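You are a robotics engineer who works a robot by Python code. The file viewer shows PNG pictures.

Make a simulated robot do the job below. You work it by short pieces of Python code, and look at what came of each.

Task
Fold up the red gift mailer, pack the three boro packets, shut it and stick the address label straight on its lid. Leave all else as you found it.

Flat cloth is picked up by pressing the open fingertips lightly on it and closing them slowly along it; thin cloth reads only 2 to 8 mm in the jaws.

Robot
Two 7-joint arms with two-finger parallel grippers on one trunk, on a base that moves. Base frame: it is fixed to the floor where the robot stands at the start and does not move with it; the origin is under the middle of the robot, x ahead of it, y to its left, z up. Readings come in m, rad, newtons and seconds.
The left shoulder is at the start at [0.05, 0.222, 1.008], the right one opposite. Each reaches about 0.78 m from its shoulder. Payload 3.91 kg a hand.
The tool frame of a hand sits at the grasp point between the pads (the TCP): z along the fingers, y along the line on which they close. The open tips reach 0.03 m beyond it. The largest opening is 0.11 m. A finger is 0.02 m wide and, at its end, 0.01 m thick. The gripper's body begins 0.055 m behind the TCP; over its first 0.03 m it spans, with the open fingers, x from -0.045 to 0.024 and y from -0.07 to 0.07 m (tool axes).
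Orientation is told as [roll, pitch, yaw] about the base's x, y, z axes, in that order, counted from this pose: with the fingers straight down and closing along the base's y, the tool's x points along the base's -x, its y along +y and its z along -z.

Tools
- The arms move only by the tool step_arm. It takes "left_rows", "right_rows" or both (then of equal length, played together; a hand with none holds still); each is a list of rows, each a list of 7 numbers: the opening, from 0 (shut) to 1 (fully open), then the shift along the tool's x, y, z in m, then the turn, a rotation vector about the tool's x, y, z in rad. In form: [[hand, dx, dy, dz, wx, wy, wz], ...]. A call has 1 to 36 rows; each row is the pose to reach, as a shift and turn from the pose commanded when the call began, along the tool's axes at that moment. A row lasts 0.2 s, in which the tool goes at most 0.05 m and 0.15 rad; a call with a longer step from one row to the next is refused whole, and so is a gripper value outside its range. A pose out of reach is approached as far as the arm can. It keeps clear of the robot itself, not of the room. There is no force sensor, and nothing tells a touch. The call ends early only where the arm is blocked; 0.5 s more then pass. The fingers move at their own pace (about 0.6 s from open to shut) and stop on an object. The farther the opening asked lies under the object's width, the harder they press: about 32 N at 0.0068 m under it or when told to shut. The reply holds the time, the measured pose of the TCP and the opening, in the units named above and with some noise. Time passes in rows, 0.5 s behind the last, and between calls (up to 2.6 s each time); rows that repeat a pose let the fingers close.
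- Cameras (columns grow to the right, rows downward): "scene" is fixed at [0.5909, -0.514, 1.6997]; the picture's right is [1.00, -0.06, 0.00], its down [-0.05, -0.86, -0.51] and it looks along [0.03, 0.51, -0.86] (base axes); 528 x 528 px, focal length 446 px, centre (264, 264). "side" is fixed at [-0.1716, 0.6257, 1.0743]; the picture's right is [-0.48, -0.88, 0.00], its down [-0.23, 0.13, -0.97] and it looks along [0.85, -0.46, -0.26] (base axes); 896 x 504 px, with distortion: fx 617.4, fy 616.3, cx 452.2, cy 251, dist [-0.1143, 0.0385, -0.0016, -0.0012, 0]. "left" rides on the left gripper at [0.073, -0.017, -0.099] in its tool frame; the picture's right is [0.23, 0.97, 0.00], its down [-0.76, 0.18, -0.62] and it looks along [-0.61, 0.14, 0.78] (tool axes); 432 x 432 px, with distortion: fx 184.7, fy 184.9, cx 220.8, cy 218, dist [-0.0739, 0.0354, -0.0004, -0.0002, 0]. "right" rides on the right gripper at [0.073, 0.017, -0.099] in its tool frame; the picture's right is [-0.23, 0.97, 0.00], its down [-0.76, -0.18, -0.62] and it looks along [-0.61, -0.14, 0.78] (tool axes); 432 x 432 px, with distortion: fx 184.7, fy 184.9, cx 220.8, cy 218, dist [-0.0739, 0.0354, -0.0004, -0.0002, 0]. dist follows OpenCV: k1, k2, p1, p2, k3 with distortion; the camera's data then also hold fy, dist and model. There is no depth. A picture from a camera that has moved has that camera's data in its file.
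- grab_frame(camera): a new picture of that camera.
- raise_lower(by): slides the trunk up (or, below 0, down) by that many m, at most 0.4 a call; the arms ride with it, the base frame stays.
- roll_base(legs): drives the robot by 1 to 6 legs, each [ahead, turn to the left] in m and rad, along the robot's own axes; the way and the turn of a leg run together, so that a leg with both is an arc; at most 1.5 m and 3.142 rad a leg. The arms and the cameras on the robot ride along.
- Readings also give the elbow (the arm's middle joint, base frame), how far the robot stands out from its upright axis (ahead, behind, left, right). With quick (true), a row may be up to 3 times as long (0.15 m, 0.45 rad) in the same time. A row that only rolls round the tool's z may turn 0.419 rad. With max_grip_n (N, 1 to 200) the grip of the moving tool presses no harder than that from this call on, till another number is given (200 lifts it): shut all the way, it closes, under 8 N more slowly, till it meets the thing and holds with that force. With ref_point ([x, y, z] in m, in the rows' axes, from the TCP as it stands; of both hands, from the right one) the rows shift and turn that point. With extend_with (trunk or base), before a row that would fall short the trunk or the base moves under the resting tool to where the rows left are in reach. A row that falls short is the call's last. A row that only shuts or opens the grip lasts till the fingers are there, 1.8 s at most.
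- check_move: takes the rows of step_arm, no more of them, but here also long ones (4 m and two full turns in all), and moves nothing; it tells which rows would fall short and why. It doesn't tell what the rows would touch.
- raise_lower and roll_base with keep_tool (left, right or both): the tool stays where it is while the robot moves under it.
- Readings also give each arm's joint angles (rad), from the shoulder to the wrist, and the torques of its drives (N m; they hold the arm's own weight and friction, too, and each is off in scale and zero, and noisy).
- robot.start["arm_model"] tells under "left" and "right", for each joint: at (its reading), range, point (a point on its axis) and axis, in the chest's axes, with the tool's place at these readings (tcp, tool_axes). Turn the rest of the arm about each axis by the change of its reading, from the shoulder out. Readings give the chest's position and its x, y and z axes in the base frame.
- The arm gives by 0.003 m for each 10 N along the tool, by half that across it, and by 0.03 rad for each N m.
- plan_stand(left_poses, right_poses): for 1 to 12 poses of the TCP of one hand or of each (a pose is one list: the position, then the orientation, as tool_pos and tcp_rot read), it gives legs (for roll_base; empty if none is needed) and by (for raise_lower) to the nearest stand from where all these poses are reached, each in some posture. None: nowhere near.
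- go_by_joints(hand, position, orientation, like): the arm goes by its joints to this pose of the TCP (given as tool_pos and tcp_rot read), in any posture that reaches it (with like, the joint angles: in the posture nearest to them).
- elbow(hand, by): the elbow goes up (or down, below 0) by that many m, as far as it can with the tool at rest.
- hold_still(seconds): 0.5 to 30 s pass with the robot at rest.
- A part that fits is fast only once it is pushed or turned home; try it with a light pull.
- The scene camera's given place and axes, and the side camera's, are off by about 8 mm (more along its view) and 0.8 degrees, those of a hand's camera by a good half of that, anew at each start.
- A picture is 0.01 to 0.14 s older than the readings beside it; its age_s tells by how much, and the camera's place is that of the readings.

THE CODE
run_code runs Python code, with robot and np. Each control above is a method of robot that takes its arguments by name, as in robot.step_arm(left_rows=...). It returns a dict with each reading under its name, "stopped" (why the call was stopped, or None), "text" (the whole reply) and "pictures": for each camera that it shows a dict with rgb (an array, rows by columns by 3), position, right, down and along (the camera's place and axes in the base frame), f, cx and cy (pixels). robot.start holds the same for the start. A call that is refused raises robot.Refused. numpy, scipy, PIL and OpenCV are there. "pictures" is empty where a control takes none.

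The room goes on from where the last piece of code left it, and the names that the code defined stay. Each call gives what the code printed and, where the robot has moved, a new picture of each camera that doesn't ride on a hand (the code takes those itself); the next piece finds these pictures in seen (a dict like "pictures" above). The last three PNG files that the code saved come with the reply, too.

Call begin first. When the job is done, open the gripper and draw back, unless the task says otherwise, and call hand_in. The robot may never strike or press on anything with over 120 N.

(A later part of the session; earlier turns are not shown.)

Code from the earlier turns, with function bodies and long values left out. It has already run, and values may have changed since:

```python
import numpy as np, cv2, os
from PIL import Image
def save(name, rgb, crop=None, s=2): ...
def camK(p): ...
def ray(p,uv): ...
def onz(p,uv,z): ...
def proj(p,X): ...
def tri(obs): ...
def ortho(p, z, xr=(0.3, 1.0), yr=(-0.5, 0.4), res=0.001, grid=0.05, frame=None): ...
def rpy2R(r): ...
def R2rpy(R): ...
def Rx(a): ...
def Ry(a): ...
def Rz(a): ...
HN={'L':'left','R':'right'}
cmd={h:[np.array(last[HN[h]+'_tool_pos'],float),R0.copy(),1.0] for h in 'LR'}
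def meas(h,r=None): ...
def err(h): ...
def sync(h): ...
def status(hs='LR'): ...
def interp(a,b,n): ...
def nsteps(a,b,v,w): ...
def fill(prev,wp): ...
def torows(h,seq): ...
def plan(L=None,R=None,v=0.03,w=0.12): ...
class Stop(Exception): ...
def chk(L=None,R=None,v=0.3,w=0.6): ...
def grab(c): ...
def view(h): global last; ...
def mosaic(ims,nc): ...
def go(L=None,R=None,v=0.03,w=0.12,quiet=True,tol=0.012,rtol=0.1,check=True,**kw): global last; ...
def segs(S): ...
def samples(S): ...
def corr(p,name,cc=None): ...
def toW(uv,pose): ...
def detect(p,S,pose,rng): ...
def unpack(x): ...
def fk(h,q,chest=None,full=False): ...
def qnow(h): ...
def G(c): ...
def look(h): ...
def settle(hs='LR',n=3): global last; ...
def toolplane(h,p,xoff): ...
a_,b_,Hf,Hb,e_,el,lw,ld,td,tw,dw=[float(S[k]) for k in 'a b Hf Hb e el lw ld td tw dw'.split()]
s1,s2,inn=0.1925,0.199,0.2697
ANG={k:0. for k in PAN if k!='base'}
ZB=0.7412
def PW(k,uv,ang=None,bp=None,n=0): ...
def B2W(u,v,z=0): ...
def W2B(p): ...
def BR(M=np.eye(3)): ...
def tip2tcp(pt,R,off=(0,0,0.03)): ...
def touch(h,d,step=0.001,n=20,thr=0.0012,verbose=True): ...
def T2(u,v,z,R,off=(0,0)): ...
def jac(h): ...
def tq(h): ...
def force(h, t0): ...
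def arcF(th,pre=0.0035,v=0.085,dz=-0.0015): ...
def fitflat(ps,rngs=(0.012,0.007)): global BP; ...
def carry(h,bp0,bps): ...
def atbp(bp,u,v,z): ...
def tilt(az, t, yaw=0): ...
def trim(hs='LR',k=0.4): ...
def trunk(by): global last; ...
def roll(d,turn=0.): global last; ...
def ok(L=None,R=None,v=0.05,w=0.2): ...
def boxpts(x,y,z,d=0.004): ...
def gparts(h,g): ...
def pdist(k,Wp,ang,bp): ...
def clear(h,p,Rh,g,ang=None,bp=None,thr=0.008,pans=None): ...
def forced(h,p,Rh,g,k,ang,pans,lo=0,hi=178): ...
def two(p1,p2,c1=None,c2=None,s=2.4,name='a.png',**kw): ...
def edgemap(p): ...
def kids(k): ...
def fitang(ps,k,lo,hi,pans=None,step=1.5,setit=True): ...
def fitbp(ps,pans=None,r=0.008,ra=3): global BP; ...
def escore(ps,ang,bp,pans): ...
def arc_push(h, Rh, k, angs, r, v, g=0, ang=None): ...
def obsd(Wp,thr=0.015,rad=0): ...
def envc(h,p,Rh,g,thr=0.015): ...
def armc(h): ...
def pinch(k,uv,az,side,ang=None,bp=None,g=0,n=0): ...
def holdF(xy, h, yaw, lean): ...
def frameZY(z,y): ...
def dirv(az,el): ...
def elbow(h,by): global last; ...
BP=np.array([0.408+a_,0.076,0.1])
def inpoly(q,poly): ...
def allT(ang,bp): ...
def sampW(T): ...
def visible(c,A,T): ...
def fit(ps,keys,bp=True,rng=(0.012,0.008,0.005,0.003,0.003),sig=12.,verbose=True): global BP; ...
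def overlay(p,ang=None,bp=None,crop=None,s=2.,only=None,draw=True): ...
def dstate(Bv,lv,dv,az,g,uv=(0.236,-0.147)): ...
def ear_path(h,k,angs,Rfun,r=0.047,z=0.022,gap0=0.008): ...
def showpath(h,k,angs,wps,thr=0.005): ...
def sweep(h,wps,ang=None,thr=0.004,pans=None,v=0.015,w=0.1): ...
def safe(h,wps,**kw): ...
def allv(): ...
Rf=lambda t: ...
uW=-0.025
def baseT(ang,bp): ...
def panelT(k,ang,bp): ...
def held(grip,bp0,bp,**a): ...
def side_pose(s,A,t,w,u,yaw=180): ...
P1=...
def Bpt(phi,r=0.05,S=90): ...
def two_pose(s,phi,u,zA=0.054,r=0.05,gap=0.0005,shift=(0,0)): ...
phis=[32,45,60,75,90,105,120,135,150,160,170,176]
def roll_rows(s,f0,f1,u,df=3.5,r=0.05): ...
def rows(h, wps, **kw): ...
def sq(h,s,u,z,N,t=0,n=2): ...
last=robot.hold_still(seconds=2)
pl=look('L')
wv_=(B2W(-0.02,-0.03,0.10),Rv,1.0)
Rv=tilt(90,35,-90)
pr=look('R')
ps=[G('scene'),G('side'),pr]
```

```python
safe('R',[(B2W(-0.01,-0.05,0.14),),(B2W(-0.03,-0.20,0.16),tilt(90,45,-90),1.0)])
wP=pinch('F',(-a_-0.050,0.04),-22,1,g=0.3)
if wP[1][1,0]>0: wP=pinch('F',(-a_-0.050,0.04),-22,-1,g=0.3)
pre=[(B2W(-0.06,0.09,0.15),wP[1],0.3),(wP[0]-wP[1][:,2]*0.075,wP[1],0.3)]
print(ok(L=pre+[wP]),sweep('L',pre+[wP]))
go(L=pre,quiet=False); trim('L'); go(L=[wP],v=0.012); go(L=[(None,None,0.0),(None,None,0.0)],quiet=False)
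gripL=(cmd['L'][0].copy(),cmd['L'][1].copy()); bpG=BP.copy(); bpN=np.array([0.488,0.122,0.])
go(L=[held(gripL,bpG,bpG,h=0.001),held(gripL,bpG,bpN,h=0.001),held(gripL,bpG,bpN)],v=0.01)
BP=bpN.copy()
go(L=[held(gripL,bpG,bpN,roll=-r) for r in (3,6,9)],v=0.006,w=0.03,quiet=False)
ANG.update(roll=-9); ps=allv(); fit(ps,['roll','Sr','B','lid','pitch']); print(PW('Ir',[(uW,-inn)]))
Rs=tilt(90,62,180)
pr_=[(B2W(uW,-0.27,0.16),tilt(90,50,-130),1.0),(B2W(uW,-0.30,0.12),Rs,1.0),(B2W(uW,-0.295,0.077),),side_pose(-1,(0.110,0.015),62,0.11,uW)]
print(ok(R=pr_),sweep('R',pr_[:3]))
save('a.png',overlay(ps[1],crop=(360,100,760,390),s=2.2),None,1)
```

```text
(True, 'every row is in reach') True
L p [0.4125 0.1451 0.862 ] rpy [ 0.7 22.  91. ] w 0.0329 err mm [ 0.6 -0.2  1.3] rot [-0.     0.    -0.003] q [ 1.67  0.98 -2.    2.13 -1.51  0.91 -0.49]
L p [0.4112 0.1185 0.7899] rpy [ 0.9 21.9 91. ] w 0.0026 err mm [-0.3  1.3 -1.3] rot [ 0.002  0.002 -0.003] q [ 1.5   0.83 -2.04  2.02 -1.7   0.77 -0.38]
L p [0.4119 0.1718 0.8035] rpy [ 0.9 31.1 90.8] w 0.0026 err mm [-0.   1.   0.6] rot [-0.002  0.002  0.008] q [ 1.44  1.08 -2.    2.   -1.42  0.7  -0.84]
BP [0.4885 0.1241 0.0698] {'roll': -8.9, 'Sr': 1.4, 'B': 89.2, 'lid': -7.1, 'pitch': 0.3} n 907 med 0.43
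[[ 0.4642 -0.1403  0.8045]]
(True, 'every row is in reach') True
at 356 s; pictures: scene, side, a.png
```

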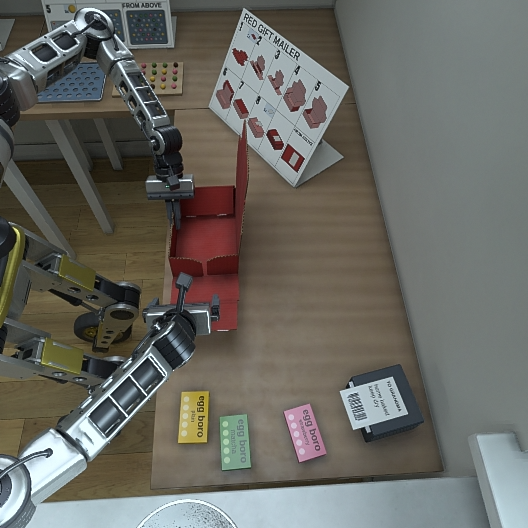

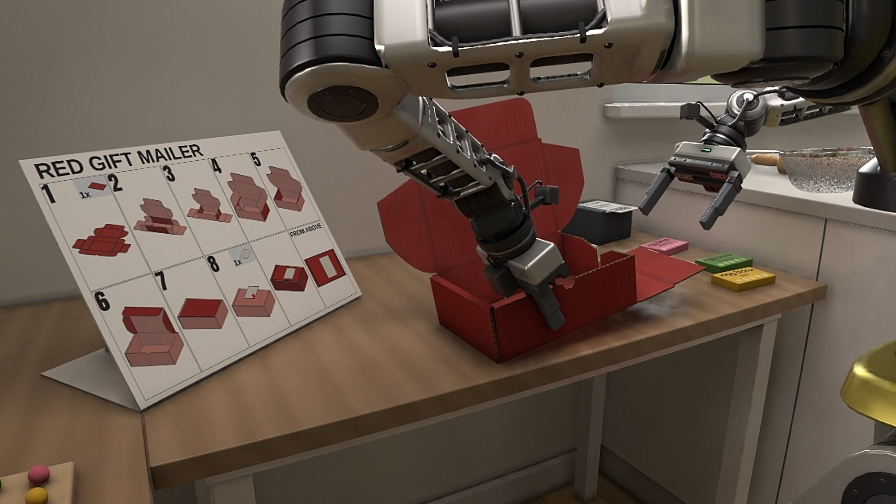

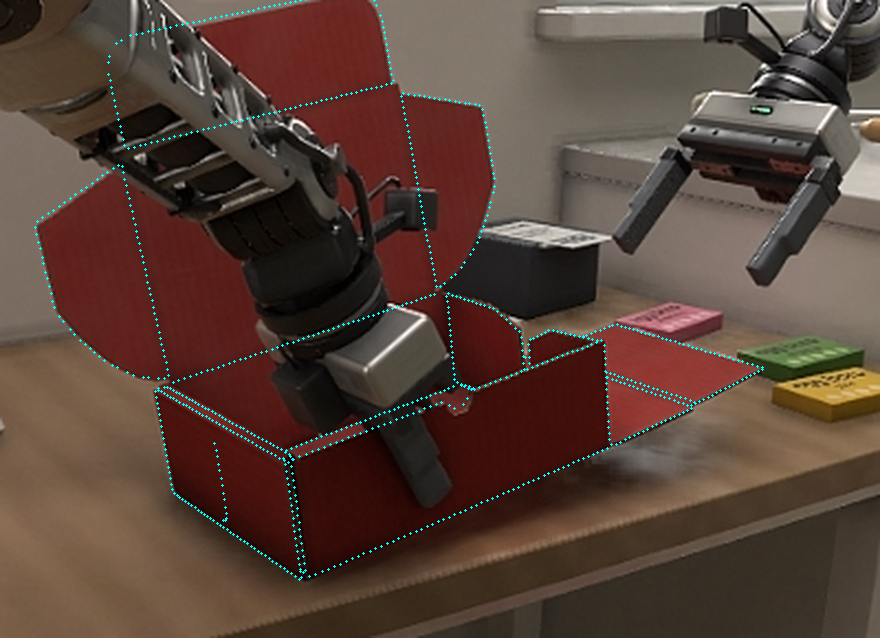

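```python
go(R=pr_[:2],quiet=False); trim('R'); print(armc('R'))
go(R=pr_[2:3],v=0.015,quiet=False); print(armc('R'))
go(R=pr_[3:],v=0.012)
wq=held(gripL,bpG,bpN); go(L=[held(gripL,bpG,bpN,roll=-r) for r in (6,3)]+[(wq[0]-[0,0,0.0005],wq[1])],v=0.006,w=0.03,quiet=False)
ANG.update(roll=0,pitch=0,Sr=10,Mr=3,Ir=3); ps=allv(); fit(ps,['Sr','Ir','B','lid','F'])
w1=[side_pose(-1,A,t,0.11,uW) for A,t in P1]
print([clear('R',*w_,pans=['lid','dr','B','F','eBr','eFr','T'],thr=0.008) for w_ in w1])
go(R=w1,v=0.008,quiet=False); ANG.update(Sr=89,Mr=18,Ir=18); ps=allv(); fit(ps,['Sr','Mr','Ir','F','B','lid']); print(armc('R'))
im1=overlay(ps[3],crop=(30,0,400,330),s=2.2)
go(R=w1[-2:2:-1]+[side_pose(-1,(0.10,0.08),62,0.11,uW),side_pose(-1,(0.15,0.07),62,0.11,uW)],v=0.015)
ANG.update(Sr=58,Mr=2,Ir=2); ps=allv(); fit(ps,['Sr','Mr','Ir','F','B','lid']); print(armc('R'))
save('a.png',mosaic([im1,overlay(ps[3],crop=(30,0,400,330),s=2.2)],2),None,1)
```

```text
R p [ 0.4633 -0.1756  0.8628] rpy [-61.8   0.1 179.9] w 0.1097 err mm [-0.6  0.3  1.6] rot [-0.003 -0.002 -0.003] q [ 1.35  1.12 -1.88  1.71 -0.42  0.8  -0.22]
('elbow', array([ 0.249, -0.481,  1.089]), ['bowl 27'])
R p [ 0.4641 -0.1692  0.8167] rpy [-61.8   0.2 179.9] w 0.1097 err mm [ 0.3  1.7 -1.5] rot [-0.002 -0.003 -0.002] q [ 1.23  1.04 -1.86  1.61 -0.38  0.78 -0.34]
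('elbow', array([ 0.262, -0.469,  1.065]), ['bowl 17'])
L p [0.4112 0.1609 0.7909] rpy [ 0.7 22.1 90.5] w 0.0026 err mm [-0.7 -1.1  0.2] rot [-0.001  0.     0.004] q [ 1.48  0.96 -2.05  2.01 -1.63  0.77 -0.58]
BP [0.4893 0.1228 0.3964] {'Sr': 11.1, 'Ir': 2.0, 'B': 86.5, 'lid': -4.2, 'F': 91.7} n 963 med 0.45
[[], [], [], [], [], [], [], []]
R p [0.4647 0.0383 0.9167] rpy [ -51.6   -0.1 -179.7] w 0.11 err mm [-0.2 -0.8 -1.3] rot [-0.007  0.001 -0.001] q [ 1.81  0.48 -2.18  1.84 -0.51  0.29  0.42]
BP [0.4895 0.1232 0.5897] {'Sr': 93.4, 'Mr': -15.1, 'Ir': 44.8, 'F': 92.0, 'B': 89.2, 'lid': -8.2} n 756 med 0.44
('elbow', array([ 0.373, -0.344,  1.18 ]), [])
BP [0.4894 0.1222 0.3313] {'Sr': 58.3, 'Mr': 40.2, 'Ir': -39.6, 'F': 92.2, 'B': 88.2, 'lid': -6.7} n 930 med 0.44
('elbow', array([ 0.265, -0.473,  1.093]), [])
at 374 s; pictures: scene, side, a.png
```

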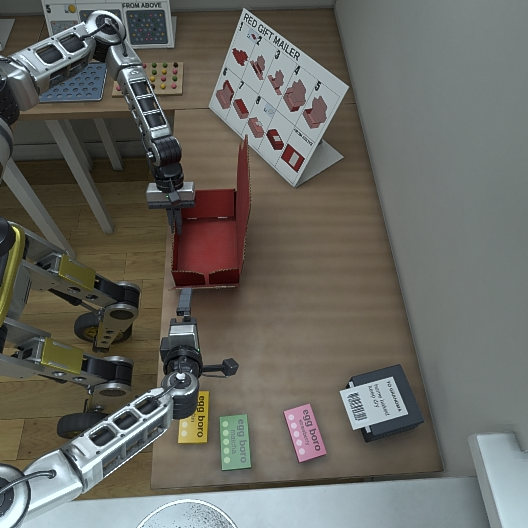

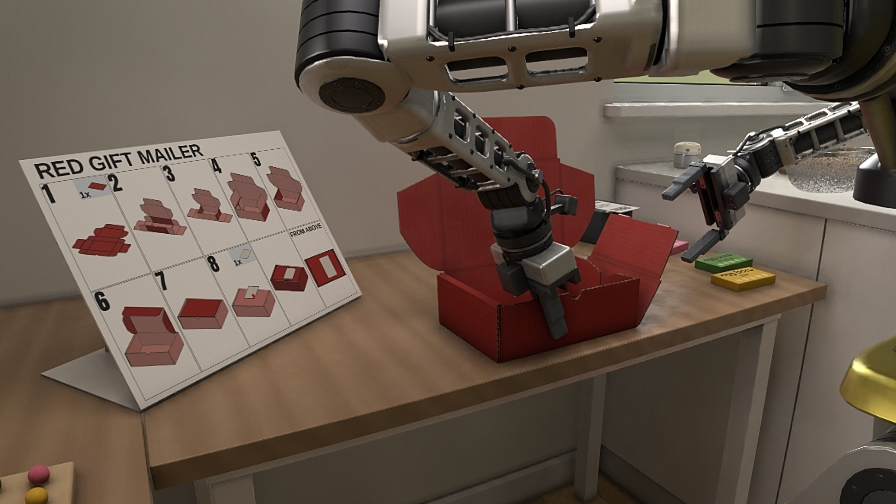

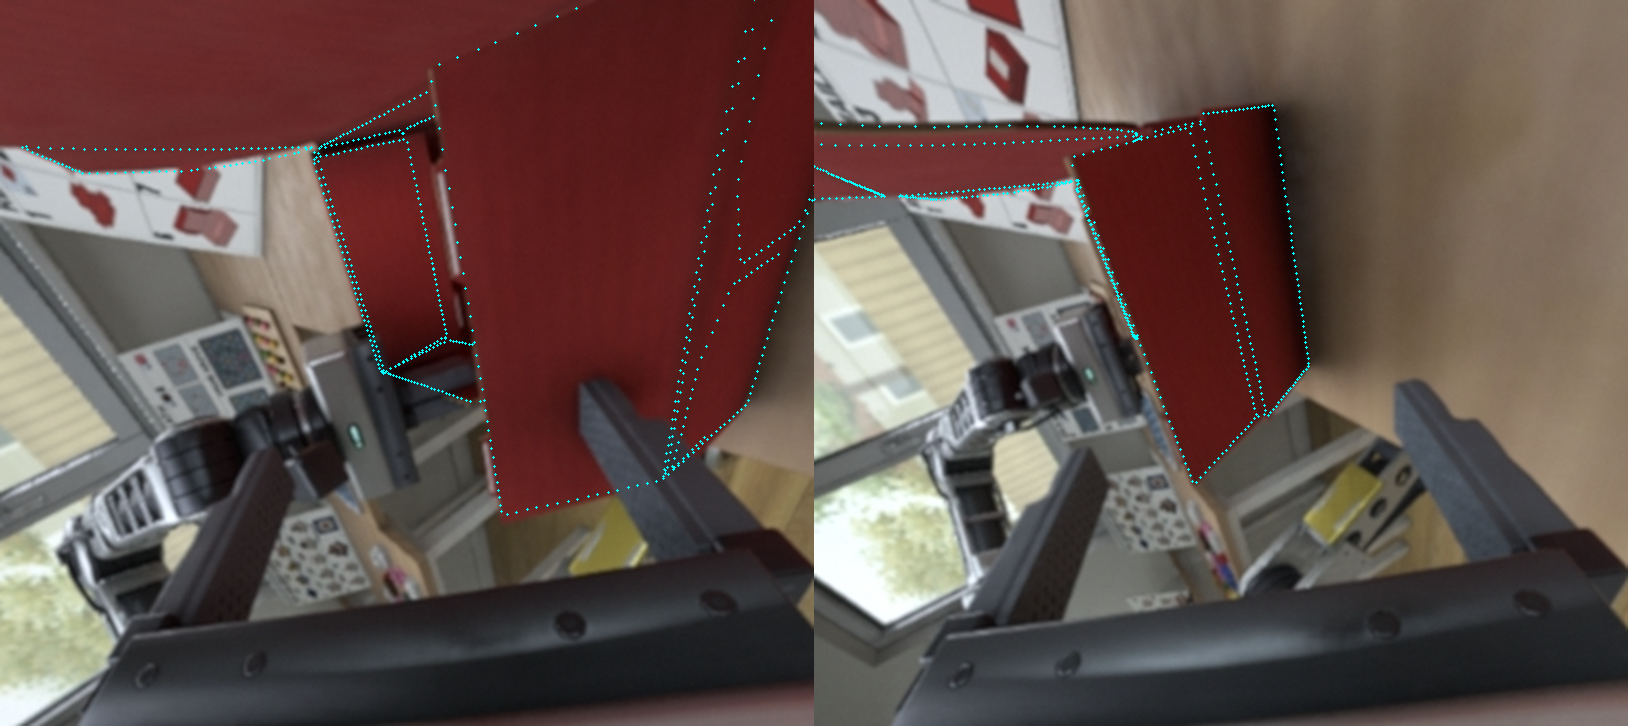

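```python
c=B2W(-a_,0,0); D=Rz(BP[2])@Ry(-1.6)@Rz(-BP[2])
go(L=[(c+D@(cmd['L'][0]-c),D@cmd['L'][1])],v=0.003)
ANG.update(Sr=58,Mr=1,Ir=1,F=90)
app=[two_pose(-1,32,uW,shift=sh)[0] for sh in ((0.15,-0.005),(0.12,-0.02),(0.10,-0.02),(0.07,-0.012),(0.04,-0.003),(0.015,0),(0,0))]
print(sweep('R',app[:2]),ok(R=app+[two_pose(-1,f,uW)[0] for f in phis]))
go(R=[(None,None,app[0][2]),(None,None,app[0][2])])
go(R=app[:2],v=0.015,quiet=False); trim('R'); print(armc('R'))
go(R=app[2:],v=0.008,quiet=False)
rows('R',roll_rows(-1,32,88,uW),quiet=False); print(armc('R'))
ANG.update(Sr=90,Mr=65,Ir=20); ps=allv(); fit(ps,['Sr','Ir','F','B','lid'])
two(ps[3],ps[2],(30,0,400,330),(30,0,400,330),s=2.2)
```

```text
True (True, 'every row is in reach')
R p [ 0.4644 -0.1302  0.8207] rpy [ -67.2    0.2 -179.6] w 0.0745 err mm [-1.4  1.5 -0.6] rot [-0.001 -0.004  0.002] q [ 1.16  0.96 -1.8   1.59 -0.3   0.75 -0.4 ]
('elbow', array([ 0.275, -0.456,  1.05 ]), ['bowl 28'])
R p [ 0.4661 -0.013   0.8405] rpy [ -67.2    0.2 -179.7] w 0.0745 err mm [ 1.  -1.3 -0.8] rot [-0.001 -0.004 -0.   ] q [ 1.26  0.73 -1.87  1.7  -0.3   0.45 -0.23]
R p [0.4643 0.0158 0.8364] rpy [ -26.3   -0.1 -179.6] w 0.0627 err mm [-0.7 -0.7  0.6] rot [0.006 0.002 0.002] q [ 1.99  0.06 -2.56  1.74 -0.41  0.26  0.57]
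('elbow', array([ 0.386, -0.229,  1.234]), [])
BP [0.4896 0.1227 0.2192] {'Sr': 90.3, 'Ir': 18.2, 'F': 90.6, 'B': 89.4, 'lid': -8.0} n 757 med 0.47
at 384 s; pictures: scene, side, a.png
```

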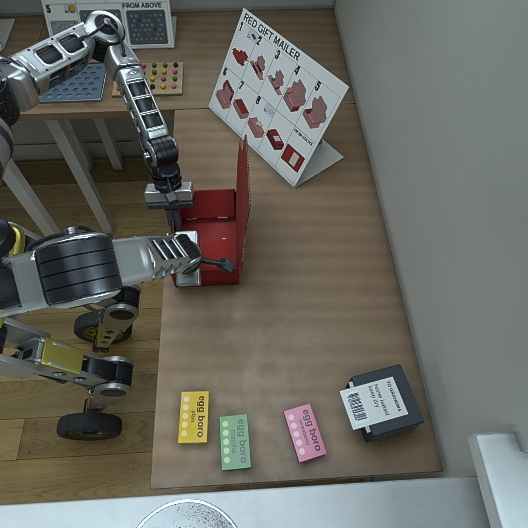

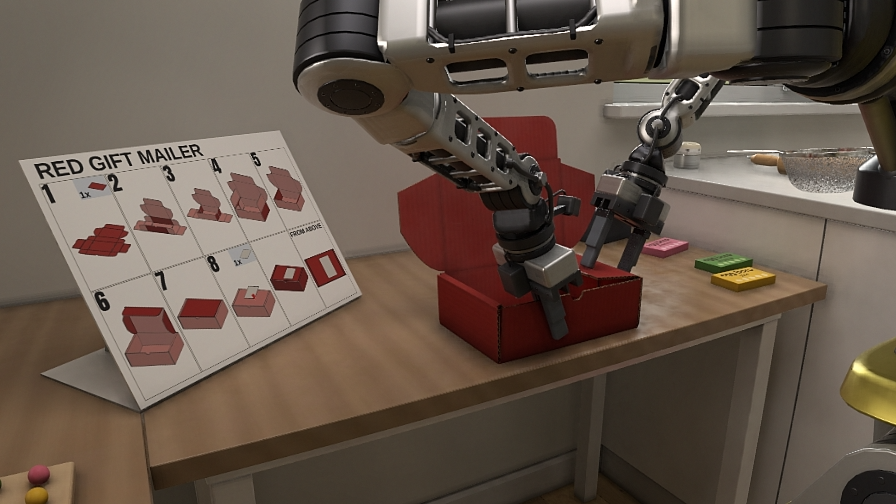

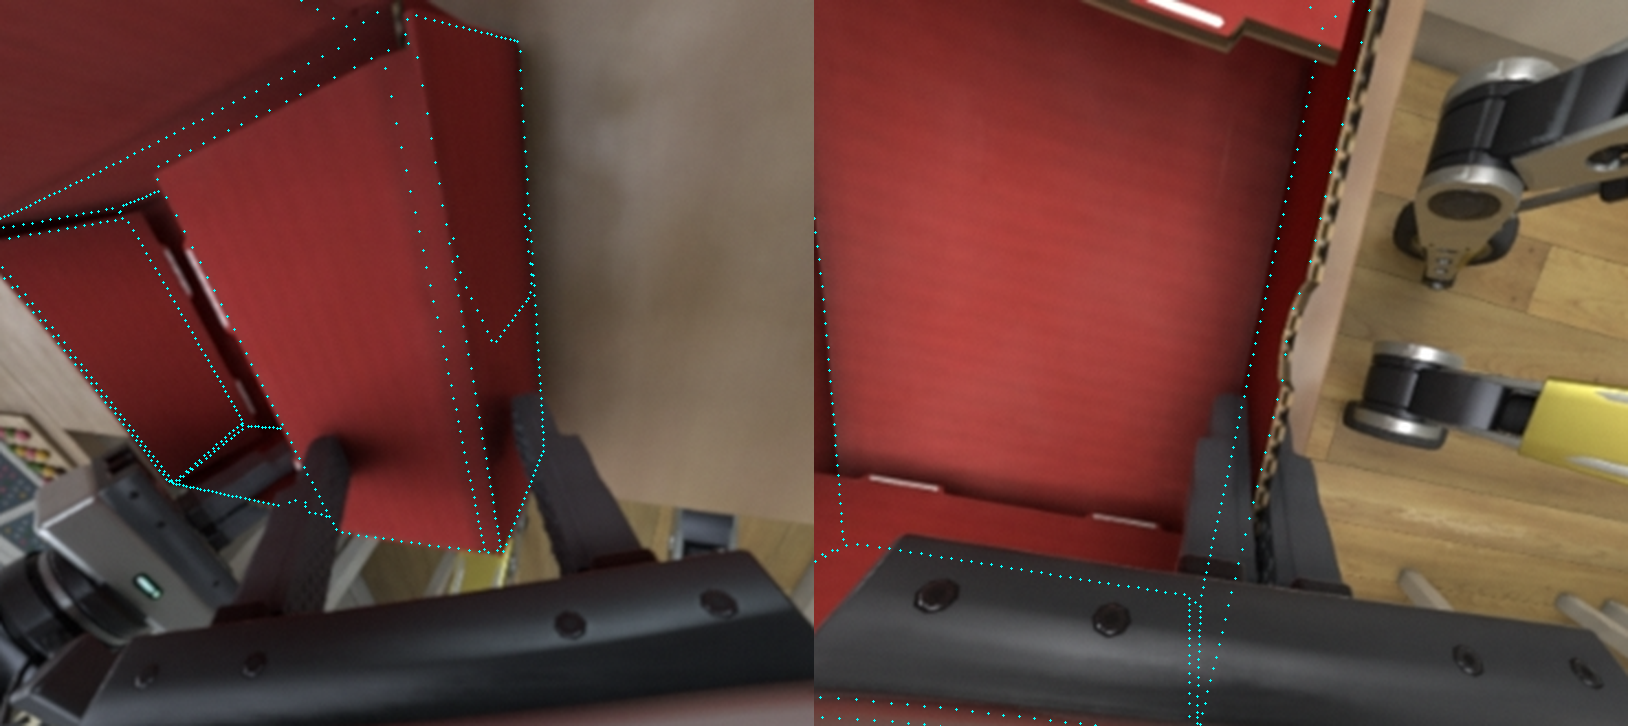

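```python
ANG.update(Ml=80,Il=75); fit(ps,['Sl','Il','Ml'],bp=False)
print(os.listdir('.')[:40], len(os.listdir('.')))
save('a.png',overlay(ps[2],crop=(20,170,260,280),s=5,draw=False),None,1)
save('b.png',overlay(ps[1],crop=(420,220,660,380),s=4.5,draw=False),None,1)
```

```text
BP [0.4896 0.1227 0.2192] {'Sl': 88.8, 'Il': 77.0, 'Ml': 72.3} n 786 med 0.4
['now.json', '.link', '.new', 'a.png', '.mark', 'c.png', '.shown', 'printed.txt', 'pics', 'b.png'] 10
at 384 s; pictures: a.png, b.png
```

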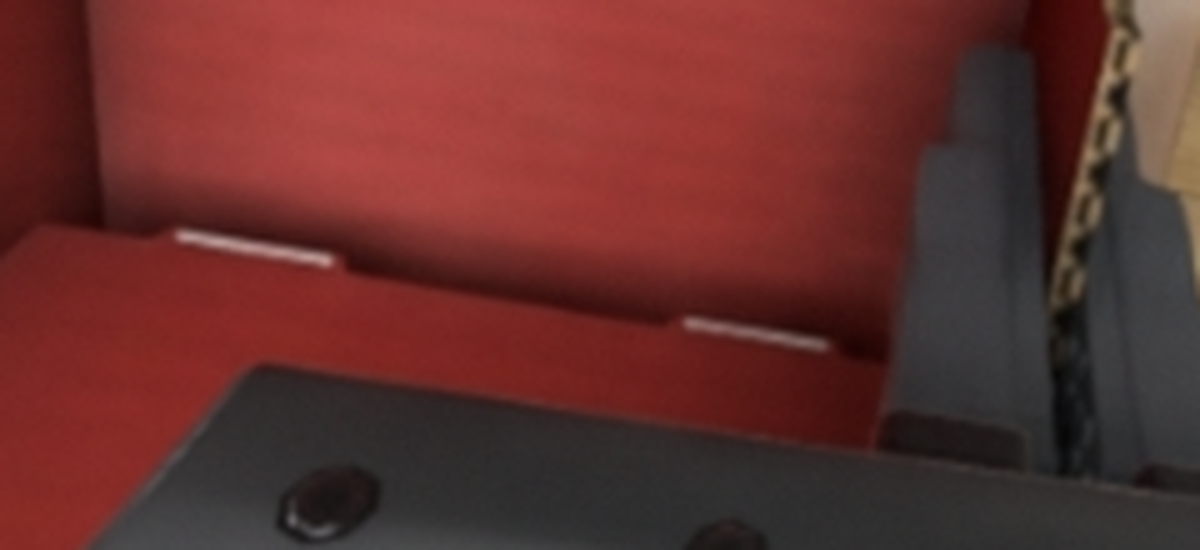

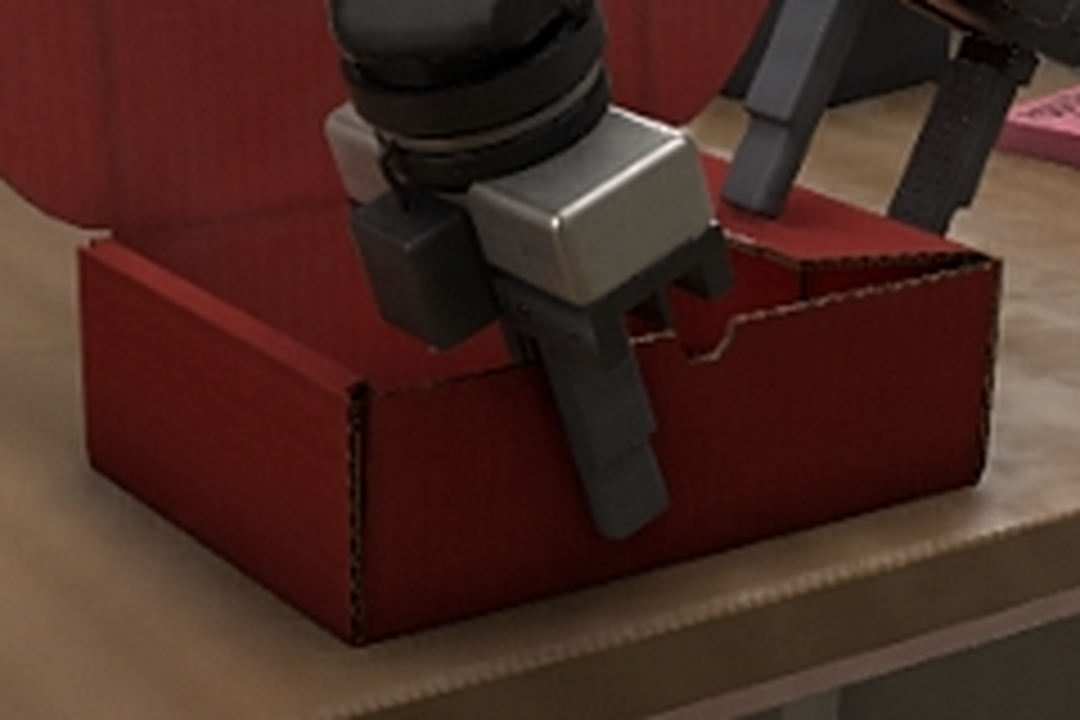

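```python
fs=sorted(os.listdir('pics'),key=lambda f:os.path.getmtime('pics/'+f)); print(len(fs),fs[-45:])
```

```text
730 ['457_scene.png', '711_scene.png', '336_right.png', '671_right.png', '242_scene.png', '067_right.json', '649_side.json', '507_left.json', '235_scene.json', '365_scene.png', '140_scene.json', '592_scene.png', '609_side.png', '264_scene.png', '601_right.png', '736_side.png', '627_side.png', '277_side.json', '395_side.json', '339_side.png', '457_scene.json', '529_right.png', '521_side.png', '736_side.json', '001_scene.json', '358_scene.json', '619_right.json', '447_right.png', '259_scene.json', '267_side.png', '374_left.png', '371_scene.json', '305_right.png', '000_right.json', '000_side.png', '557_side.png', '313_right.png', '608_right.json', '141_side.json', '287_side.json', '069_right.png', '729_right.json', '620_scene.png', '636_scene.png', '749_side.json']
at 384 s; pictures: none, as the robot has not moved
```

```python
fs=sorted(f for f in os.listdir('pics') if f.endswith('.png')); print(fs[-48:])
sf=[f for f in fs if 'scene' in f][-12:]
ims=[]
for f in sf:
    im=np.array(Image.open('pics/'+f).convert('RGB').crop((170,175,250,245)).resize((400,350),Image.LANCZOS)); cv2.putText(im,f,(5,20),0,0.6,(255,255,0),1); ims.append(im)
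save('a.png',mosaic(ims,4),None,1)
```

```text
['638_left.png', '639_right.png', '640_scene.png', '640_side.png', '649_scene.png', '649_side.png', '662_scene.png', '662_side.png', '668_scene.png', '669_side.png', '670_left.png', '671_right.png', '677_left.png', '678_scene.png', '678_side.png', '686_scene.png', '686_side.png', '689_right.png', '690_scene.png', '691_side.png', '692_scene.png', '692_side.png', '706_scene.png', '707_side.png', '708_left.png', '709_right.png', '711_scene.png', '711_side.png', '720_scene.png', '721_side.png', '722_left.png', '723_right.png', '726_scene.png', '727_side.png', '728_left.png', '729_right.png', '732_scene.png', '733_side.png', '734_left.png', '735_right.png', '736_scene.png', '736_side.png', '748_scene.png', '749_side.png', '750_left.png', '751_right.png', '752_scene.png', '752_side.png']
at 384 s; pictures: a.png
```

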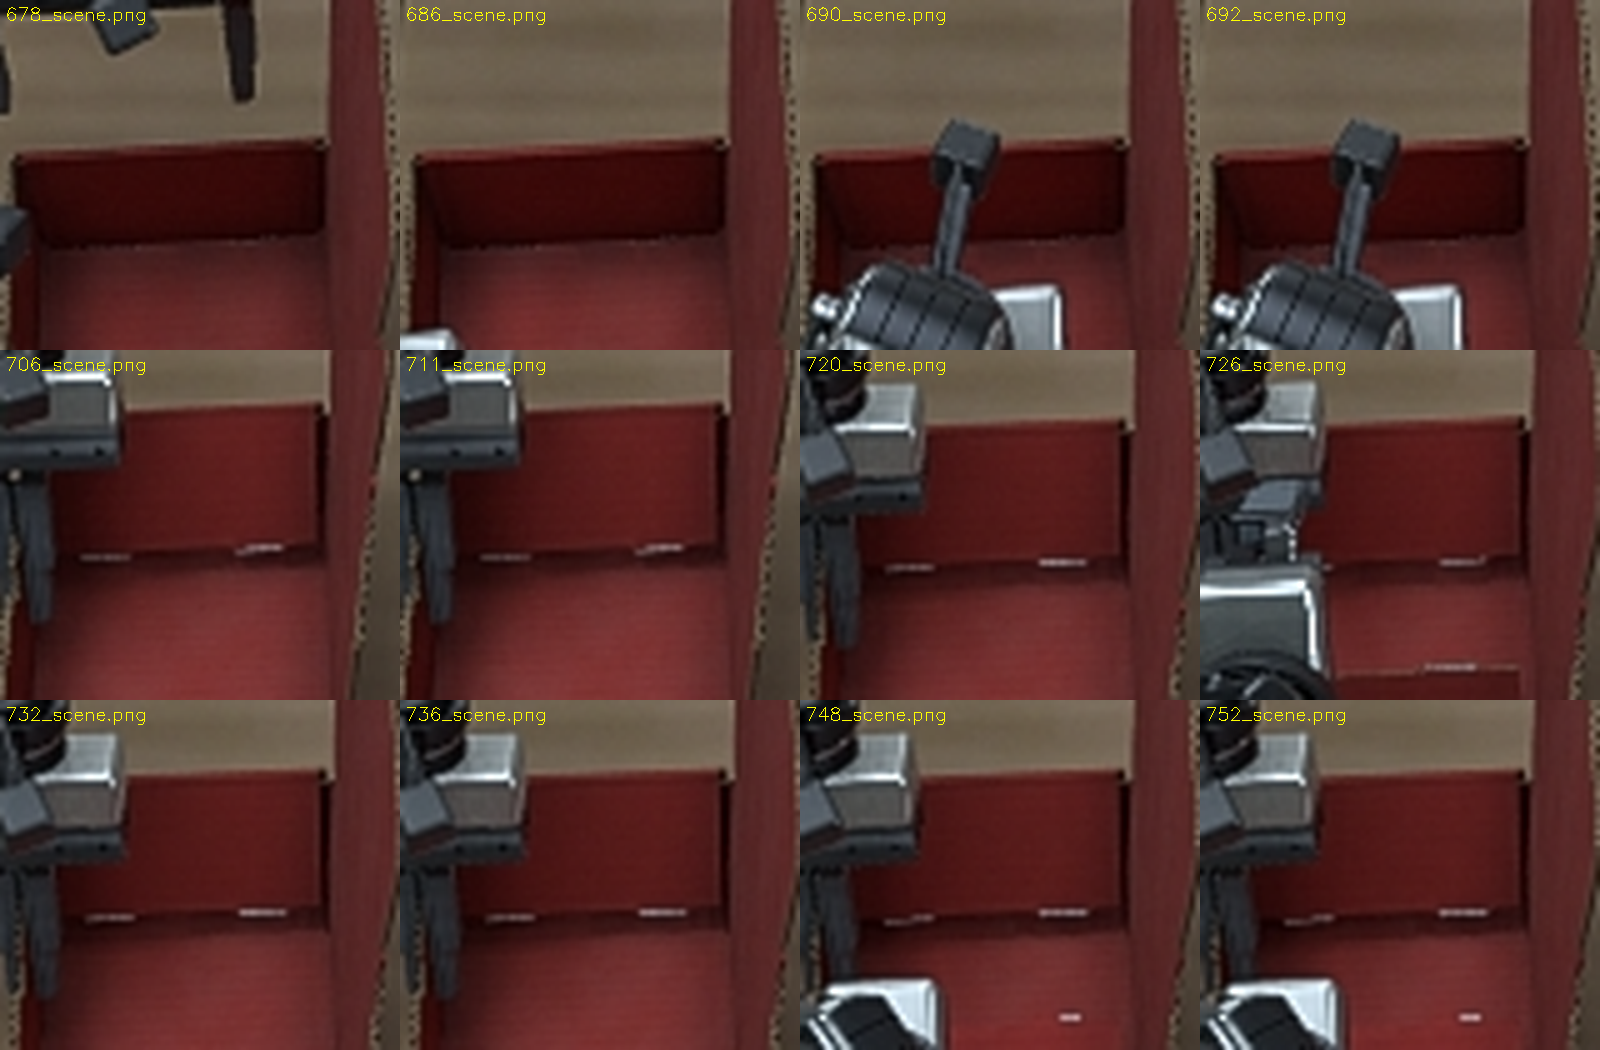

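```python
rows('R',roll_rows(-1,88,125,uW,df=3),quiet=False)
rows('R',roll_rows(-1,125,155,uW,df=3,r=0.056),quiet=False,max_grip_n=25)
w=cmd['R'][2]*0.11
go(R=[side_pose(-1,(0.00175,0.014),0,w,uW)],v=0.003,quiet=False)
ANG.update(Sr=90,Mr=100,Ir=60); ps=allv(); fit(ps,['Sr','Ir','F','B','lid'])
two(ps[3],ps[2],(30,0,400,330),(30,0,400,330),s=2.2,draw=False)
```

```text
R p [0.4667 0.0265 0.8204] rpy [  -0.3   -0.3 -179.7] w 0.0509 err mm [ 1.8 -0.7  0.2] rot [0.006 0.005 0.001] q [ 1.98 -0.21 -2.51  1.52 -0.84  0.69  1.17]
R p [0.4661 0.0194 0.7946] rpy [ -0.1   0.3 180. ] w 0.033 err mm [ 1.1  0.9 -1.5] rot [ 0.002 -0.005 -0.004] q [ 1.79 -0.06 -2.34  1.52 -1.22  0.82  1.35]
R p [0.4645 0.0185 0.7854] rpy [  -0.1    0.2 -179.9] w 0.033 err mm [-0.5  0.   0.2] rot [ 0.002 -0.003 -0.002] q [ 1.71 -0.01 -2.26  1.5  -1.34  0.9   1.39]
BP [ 0.4891  0.1221 -0.0806] {'Sr': 91.3, 'Ir': 58.2, 'F': 91.0, 'B': 90.1, 'lid': -9.0} n 734 med 0.41
at 391 s; pictures: scene, side, a.png
```

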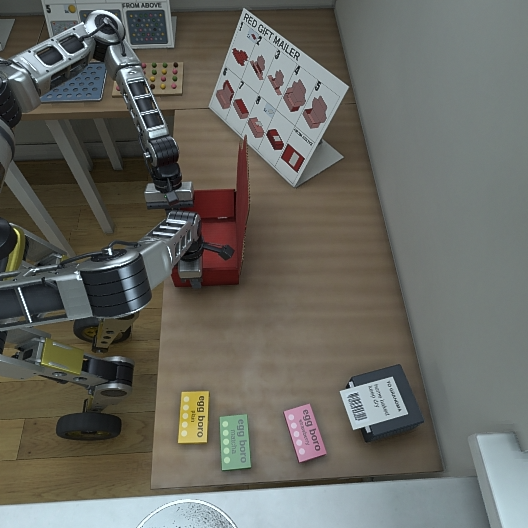

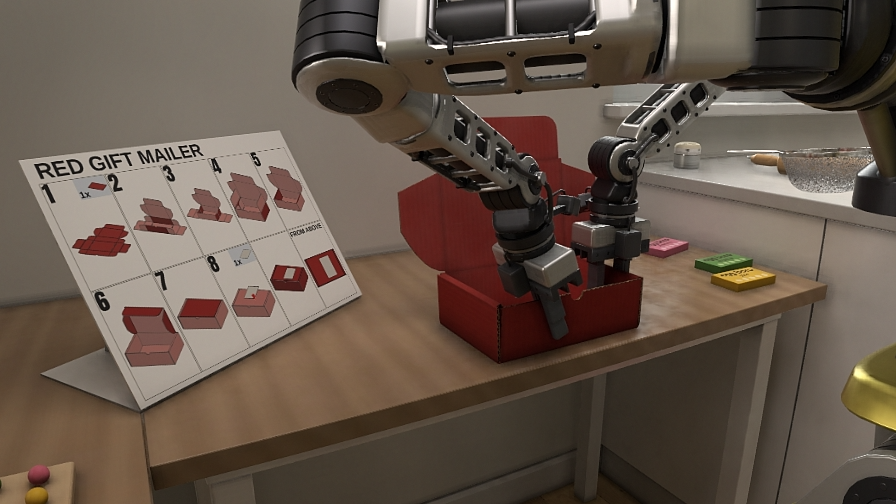

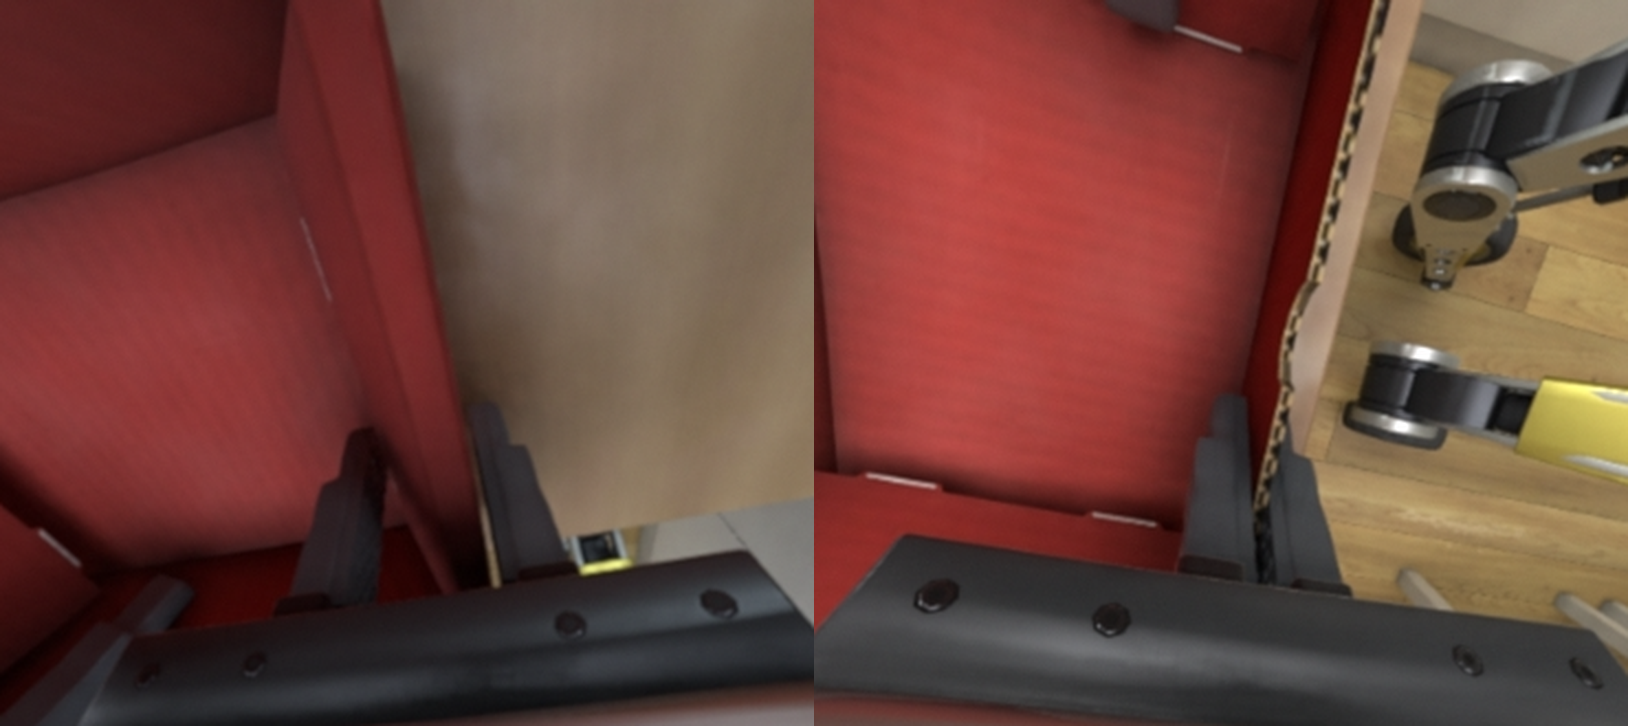

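```python
def closein(h,s,u,z,ws,t=0,N=25):
    for w in ws:
        wq=side_pose(s,(0.0012,z),t,w,u); go(**{h:[wq]},v=0.05,max_grip_n=N,check=False)
        e,wv=err(h); print(w,'w',last[HN[h]+'_width'],'err',(e*1000).round(1),wv.round(3))
        if last[HN[h]+'_width']>w+0.005: break
closein('R',-1,uW,0.014,[0.029,0.025,0.021,0.017,0.013,0.009])
sq('R',-1,uW,0.014,25,0,3)
```

```text
0.029 w 0.0298 err [ 0.2 -0.1 -0.9] [ 0.007 -0.005  0.001]
0.025 w 0.0271 err [ 0.4  1.2 -0.4] [ 0.016 -0.003  0.002]
0.021 w 0.0242 err [-0.5  1.7  0.3] [ 0.022 -0.001  0.002]
0.017 w 0.0223 err [-0.9  1.6 -0.7] [ 0.025 -0.001 -0.   ]
25 0 w 0.0207 err [1.1 0.2 0.8] [ 0.015 -0.002 -0.   ]
at 395 s; pictures: scene, side
```

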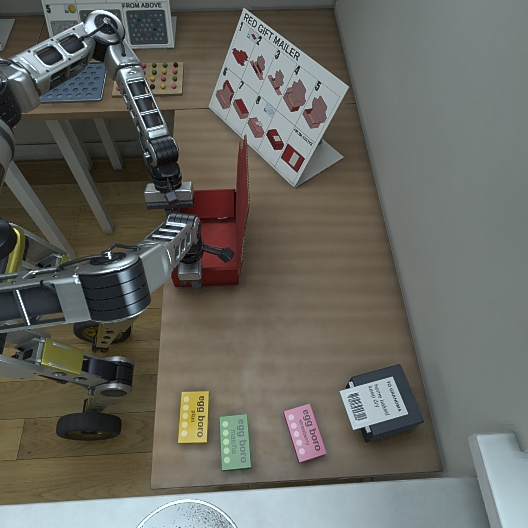

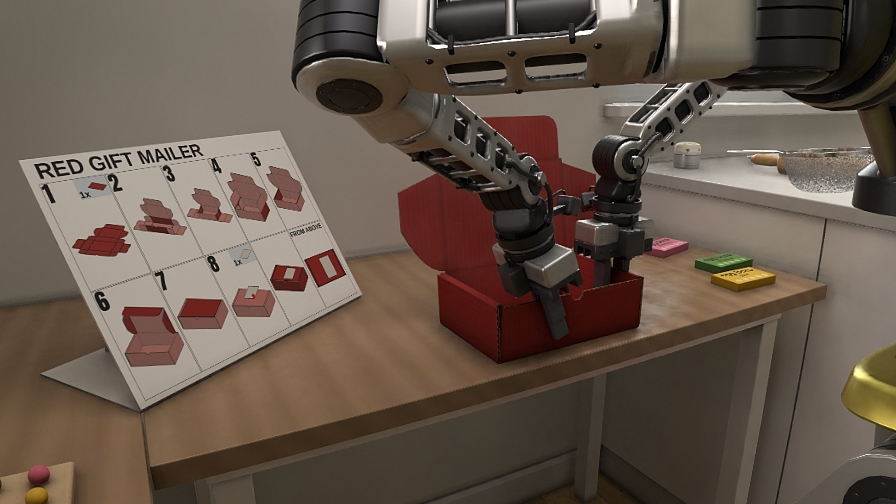

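```python
for t in (1.5,3,4): sq('R',-1,uW,0.014,25,t)
```

```text
25 1.5 w 0.0169 err [ 1.6 -0.7 -0.4] [ 0.007 -0.     0.001]
25 3 w 0.013 err [-0.6 -1.  -0.7] [-0.003 -0.002  0.001]
25 4 w 0.0112 err [-0.8  0.4  0.1] [-0.012 -0.001 -0.002]
at 398 s; pictures: scene, side
```

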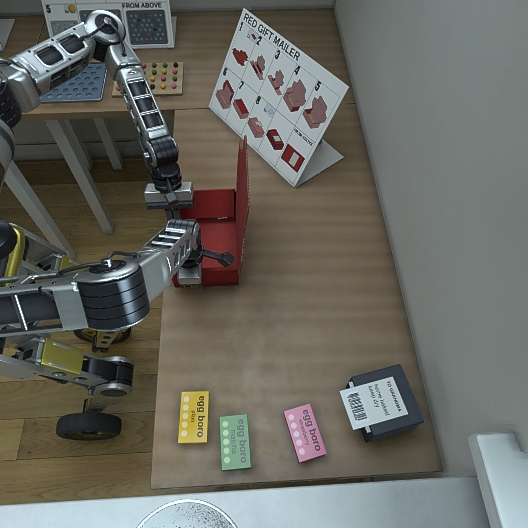

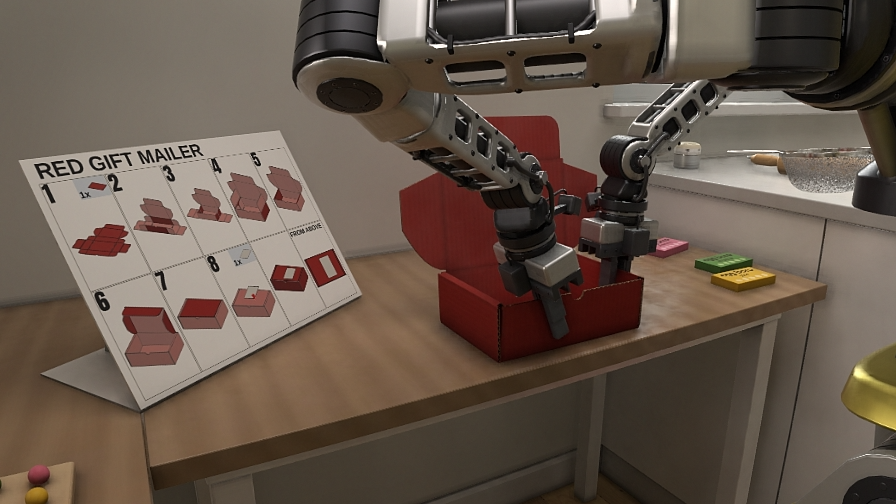

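```python
sq('R',-1,uW,0.014,25,2); sq('R',-1,uW,0.014,25,0)
wq=side_pose(-1,(0.002,0.014),0,0.016,uW); go(R=[wq,wq],v=0.004)
wq=side_pose(-1,(0.002,0.012),0,0.016,uW); go(R=[wq],v=0.004)
wq=side_pose(-1,(0.0013,0.012),0,0.011,uW); go(R=[wq],v=0.004,max_grip_n=28)
sq('R',-1,uW,0.012,28,0,3); sq('R',-1,uW,0.012,28,0,2)
```

```text
25 2 w 0.0103 err [-1.1  0.2  0.4] [-0.002 -0.001 -0.   ]
25 0 w 0.0088 err [-1.2 -0.5  0.6] [ 0.002 -0.    -0.002]
28 0 w 0.0089 err [-0.9  0.3 -1.5] [ 0.     0.    -0.002]
28 0 w 0.0089 err [-0.9  1.3 -1.5] [ 0.     0.    -0.002]
at 402 s; pictures: scene, side
```

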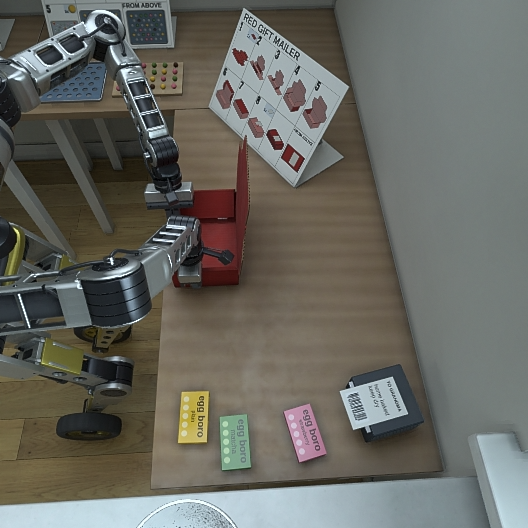

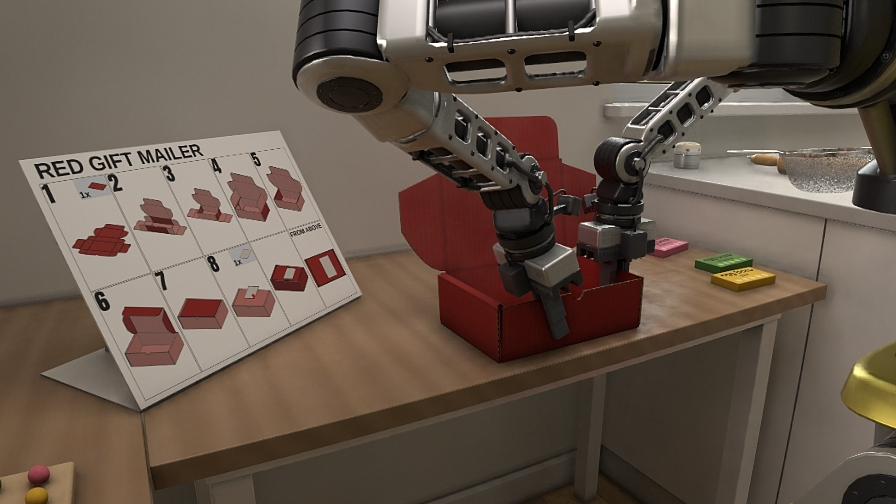

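```python
ANG.update(Sr=90,Mr=90,Ir=90)
go(R=[(None,None,0.3)]*3,max_grip_n=200)
go(R=[(cmd['R'][0]+[0,0,0.085],)],v=0.015)
Rt=tilt(90,0,180)
def top_pose(s,u,z,Rt): return (T2(u,s*(b_-0.0045-0.0095),z,Rt),Rt,0.0)
go(R=[top_pose(-1,-0.02,0.088,Rt)]*3,quiet=False); trim('R',0.6)
p0=look('R'); print(clear('R',*top_pose(-1,-0.02,0.072,Rt),pans=['lid','dr','B','F']))
go(R=[top_pose(-1,-0.02,0.081,Rt)],v=0.004); t0=tq('R'); log=[]
for z in np.arange(0.079,0.0665,-0.0015):
    go(R=[top_pose(-1,-0.02,z,Rt)],check=False); log.append((round(z,4),round(float(meas('R')[0][2]-0.03-ZB),4),round(float(force('R',t0)[2]),1)))
print(log)
p1_=look('R'); two(p0,p1_,(100,60,380,300),(100,60,380,300),s=3,draw=False)
```

```text
R p [0.4697 0.0154 0.8592] rpy [  0.    0.  179.8] w 0.0002 err mm [ 0.7 -1.9  0. ] rot [ 0.     0.    -0.002] q [ 1.83  0.07 -2.14  1.58 -1.28  1.04  1.36]
['cam/dr 5.3']
[(np.float64(0.079), 0.0784, -0.2), (np.float64(0.0775), 0.0779, -1.9), (np.float64(0.076), 0.0771, -4.2), (np.float64(0.0745), 0.0766, -6.6), (np.float64(0.073), 0.0742, -7.7), (np.float64(0.0715), 0.0738, -12.0), (np.float64(0.07), 0.0762, -14.6), (np.float64(0.0685), 0.0759, -16.9), (np.float64(0.067), 0.0757, -17.9)]
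at 411 s; pictures: scene, side, a.png
```

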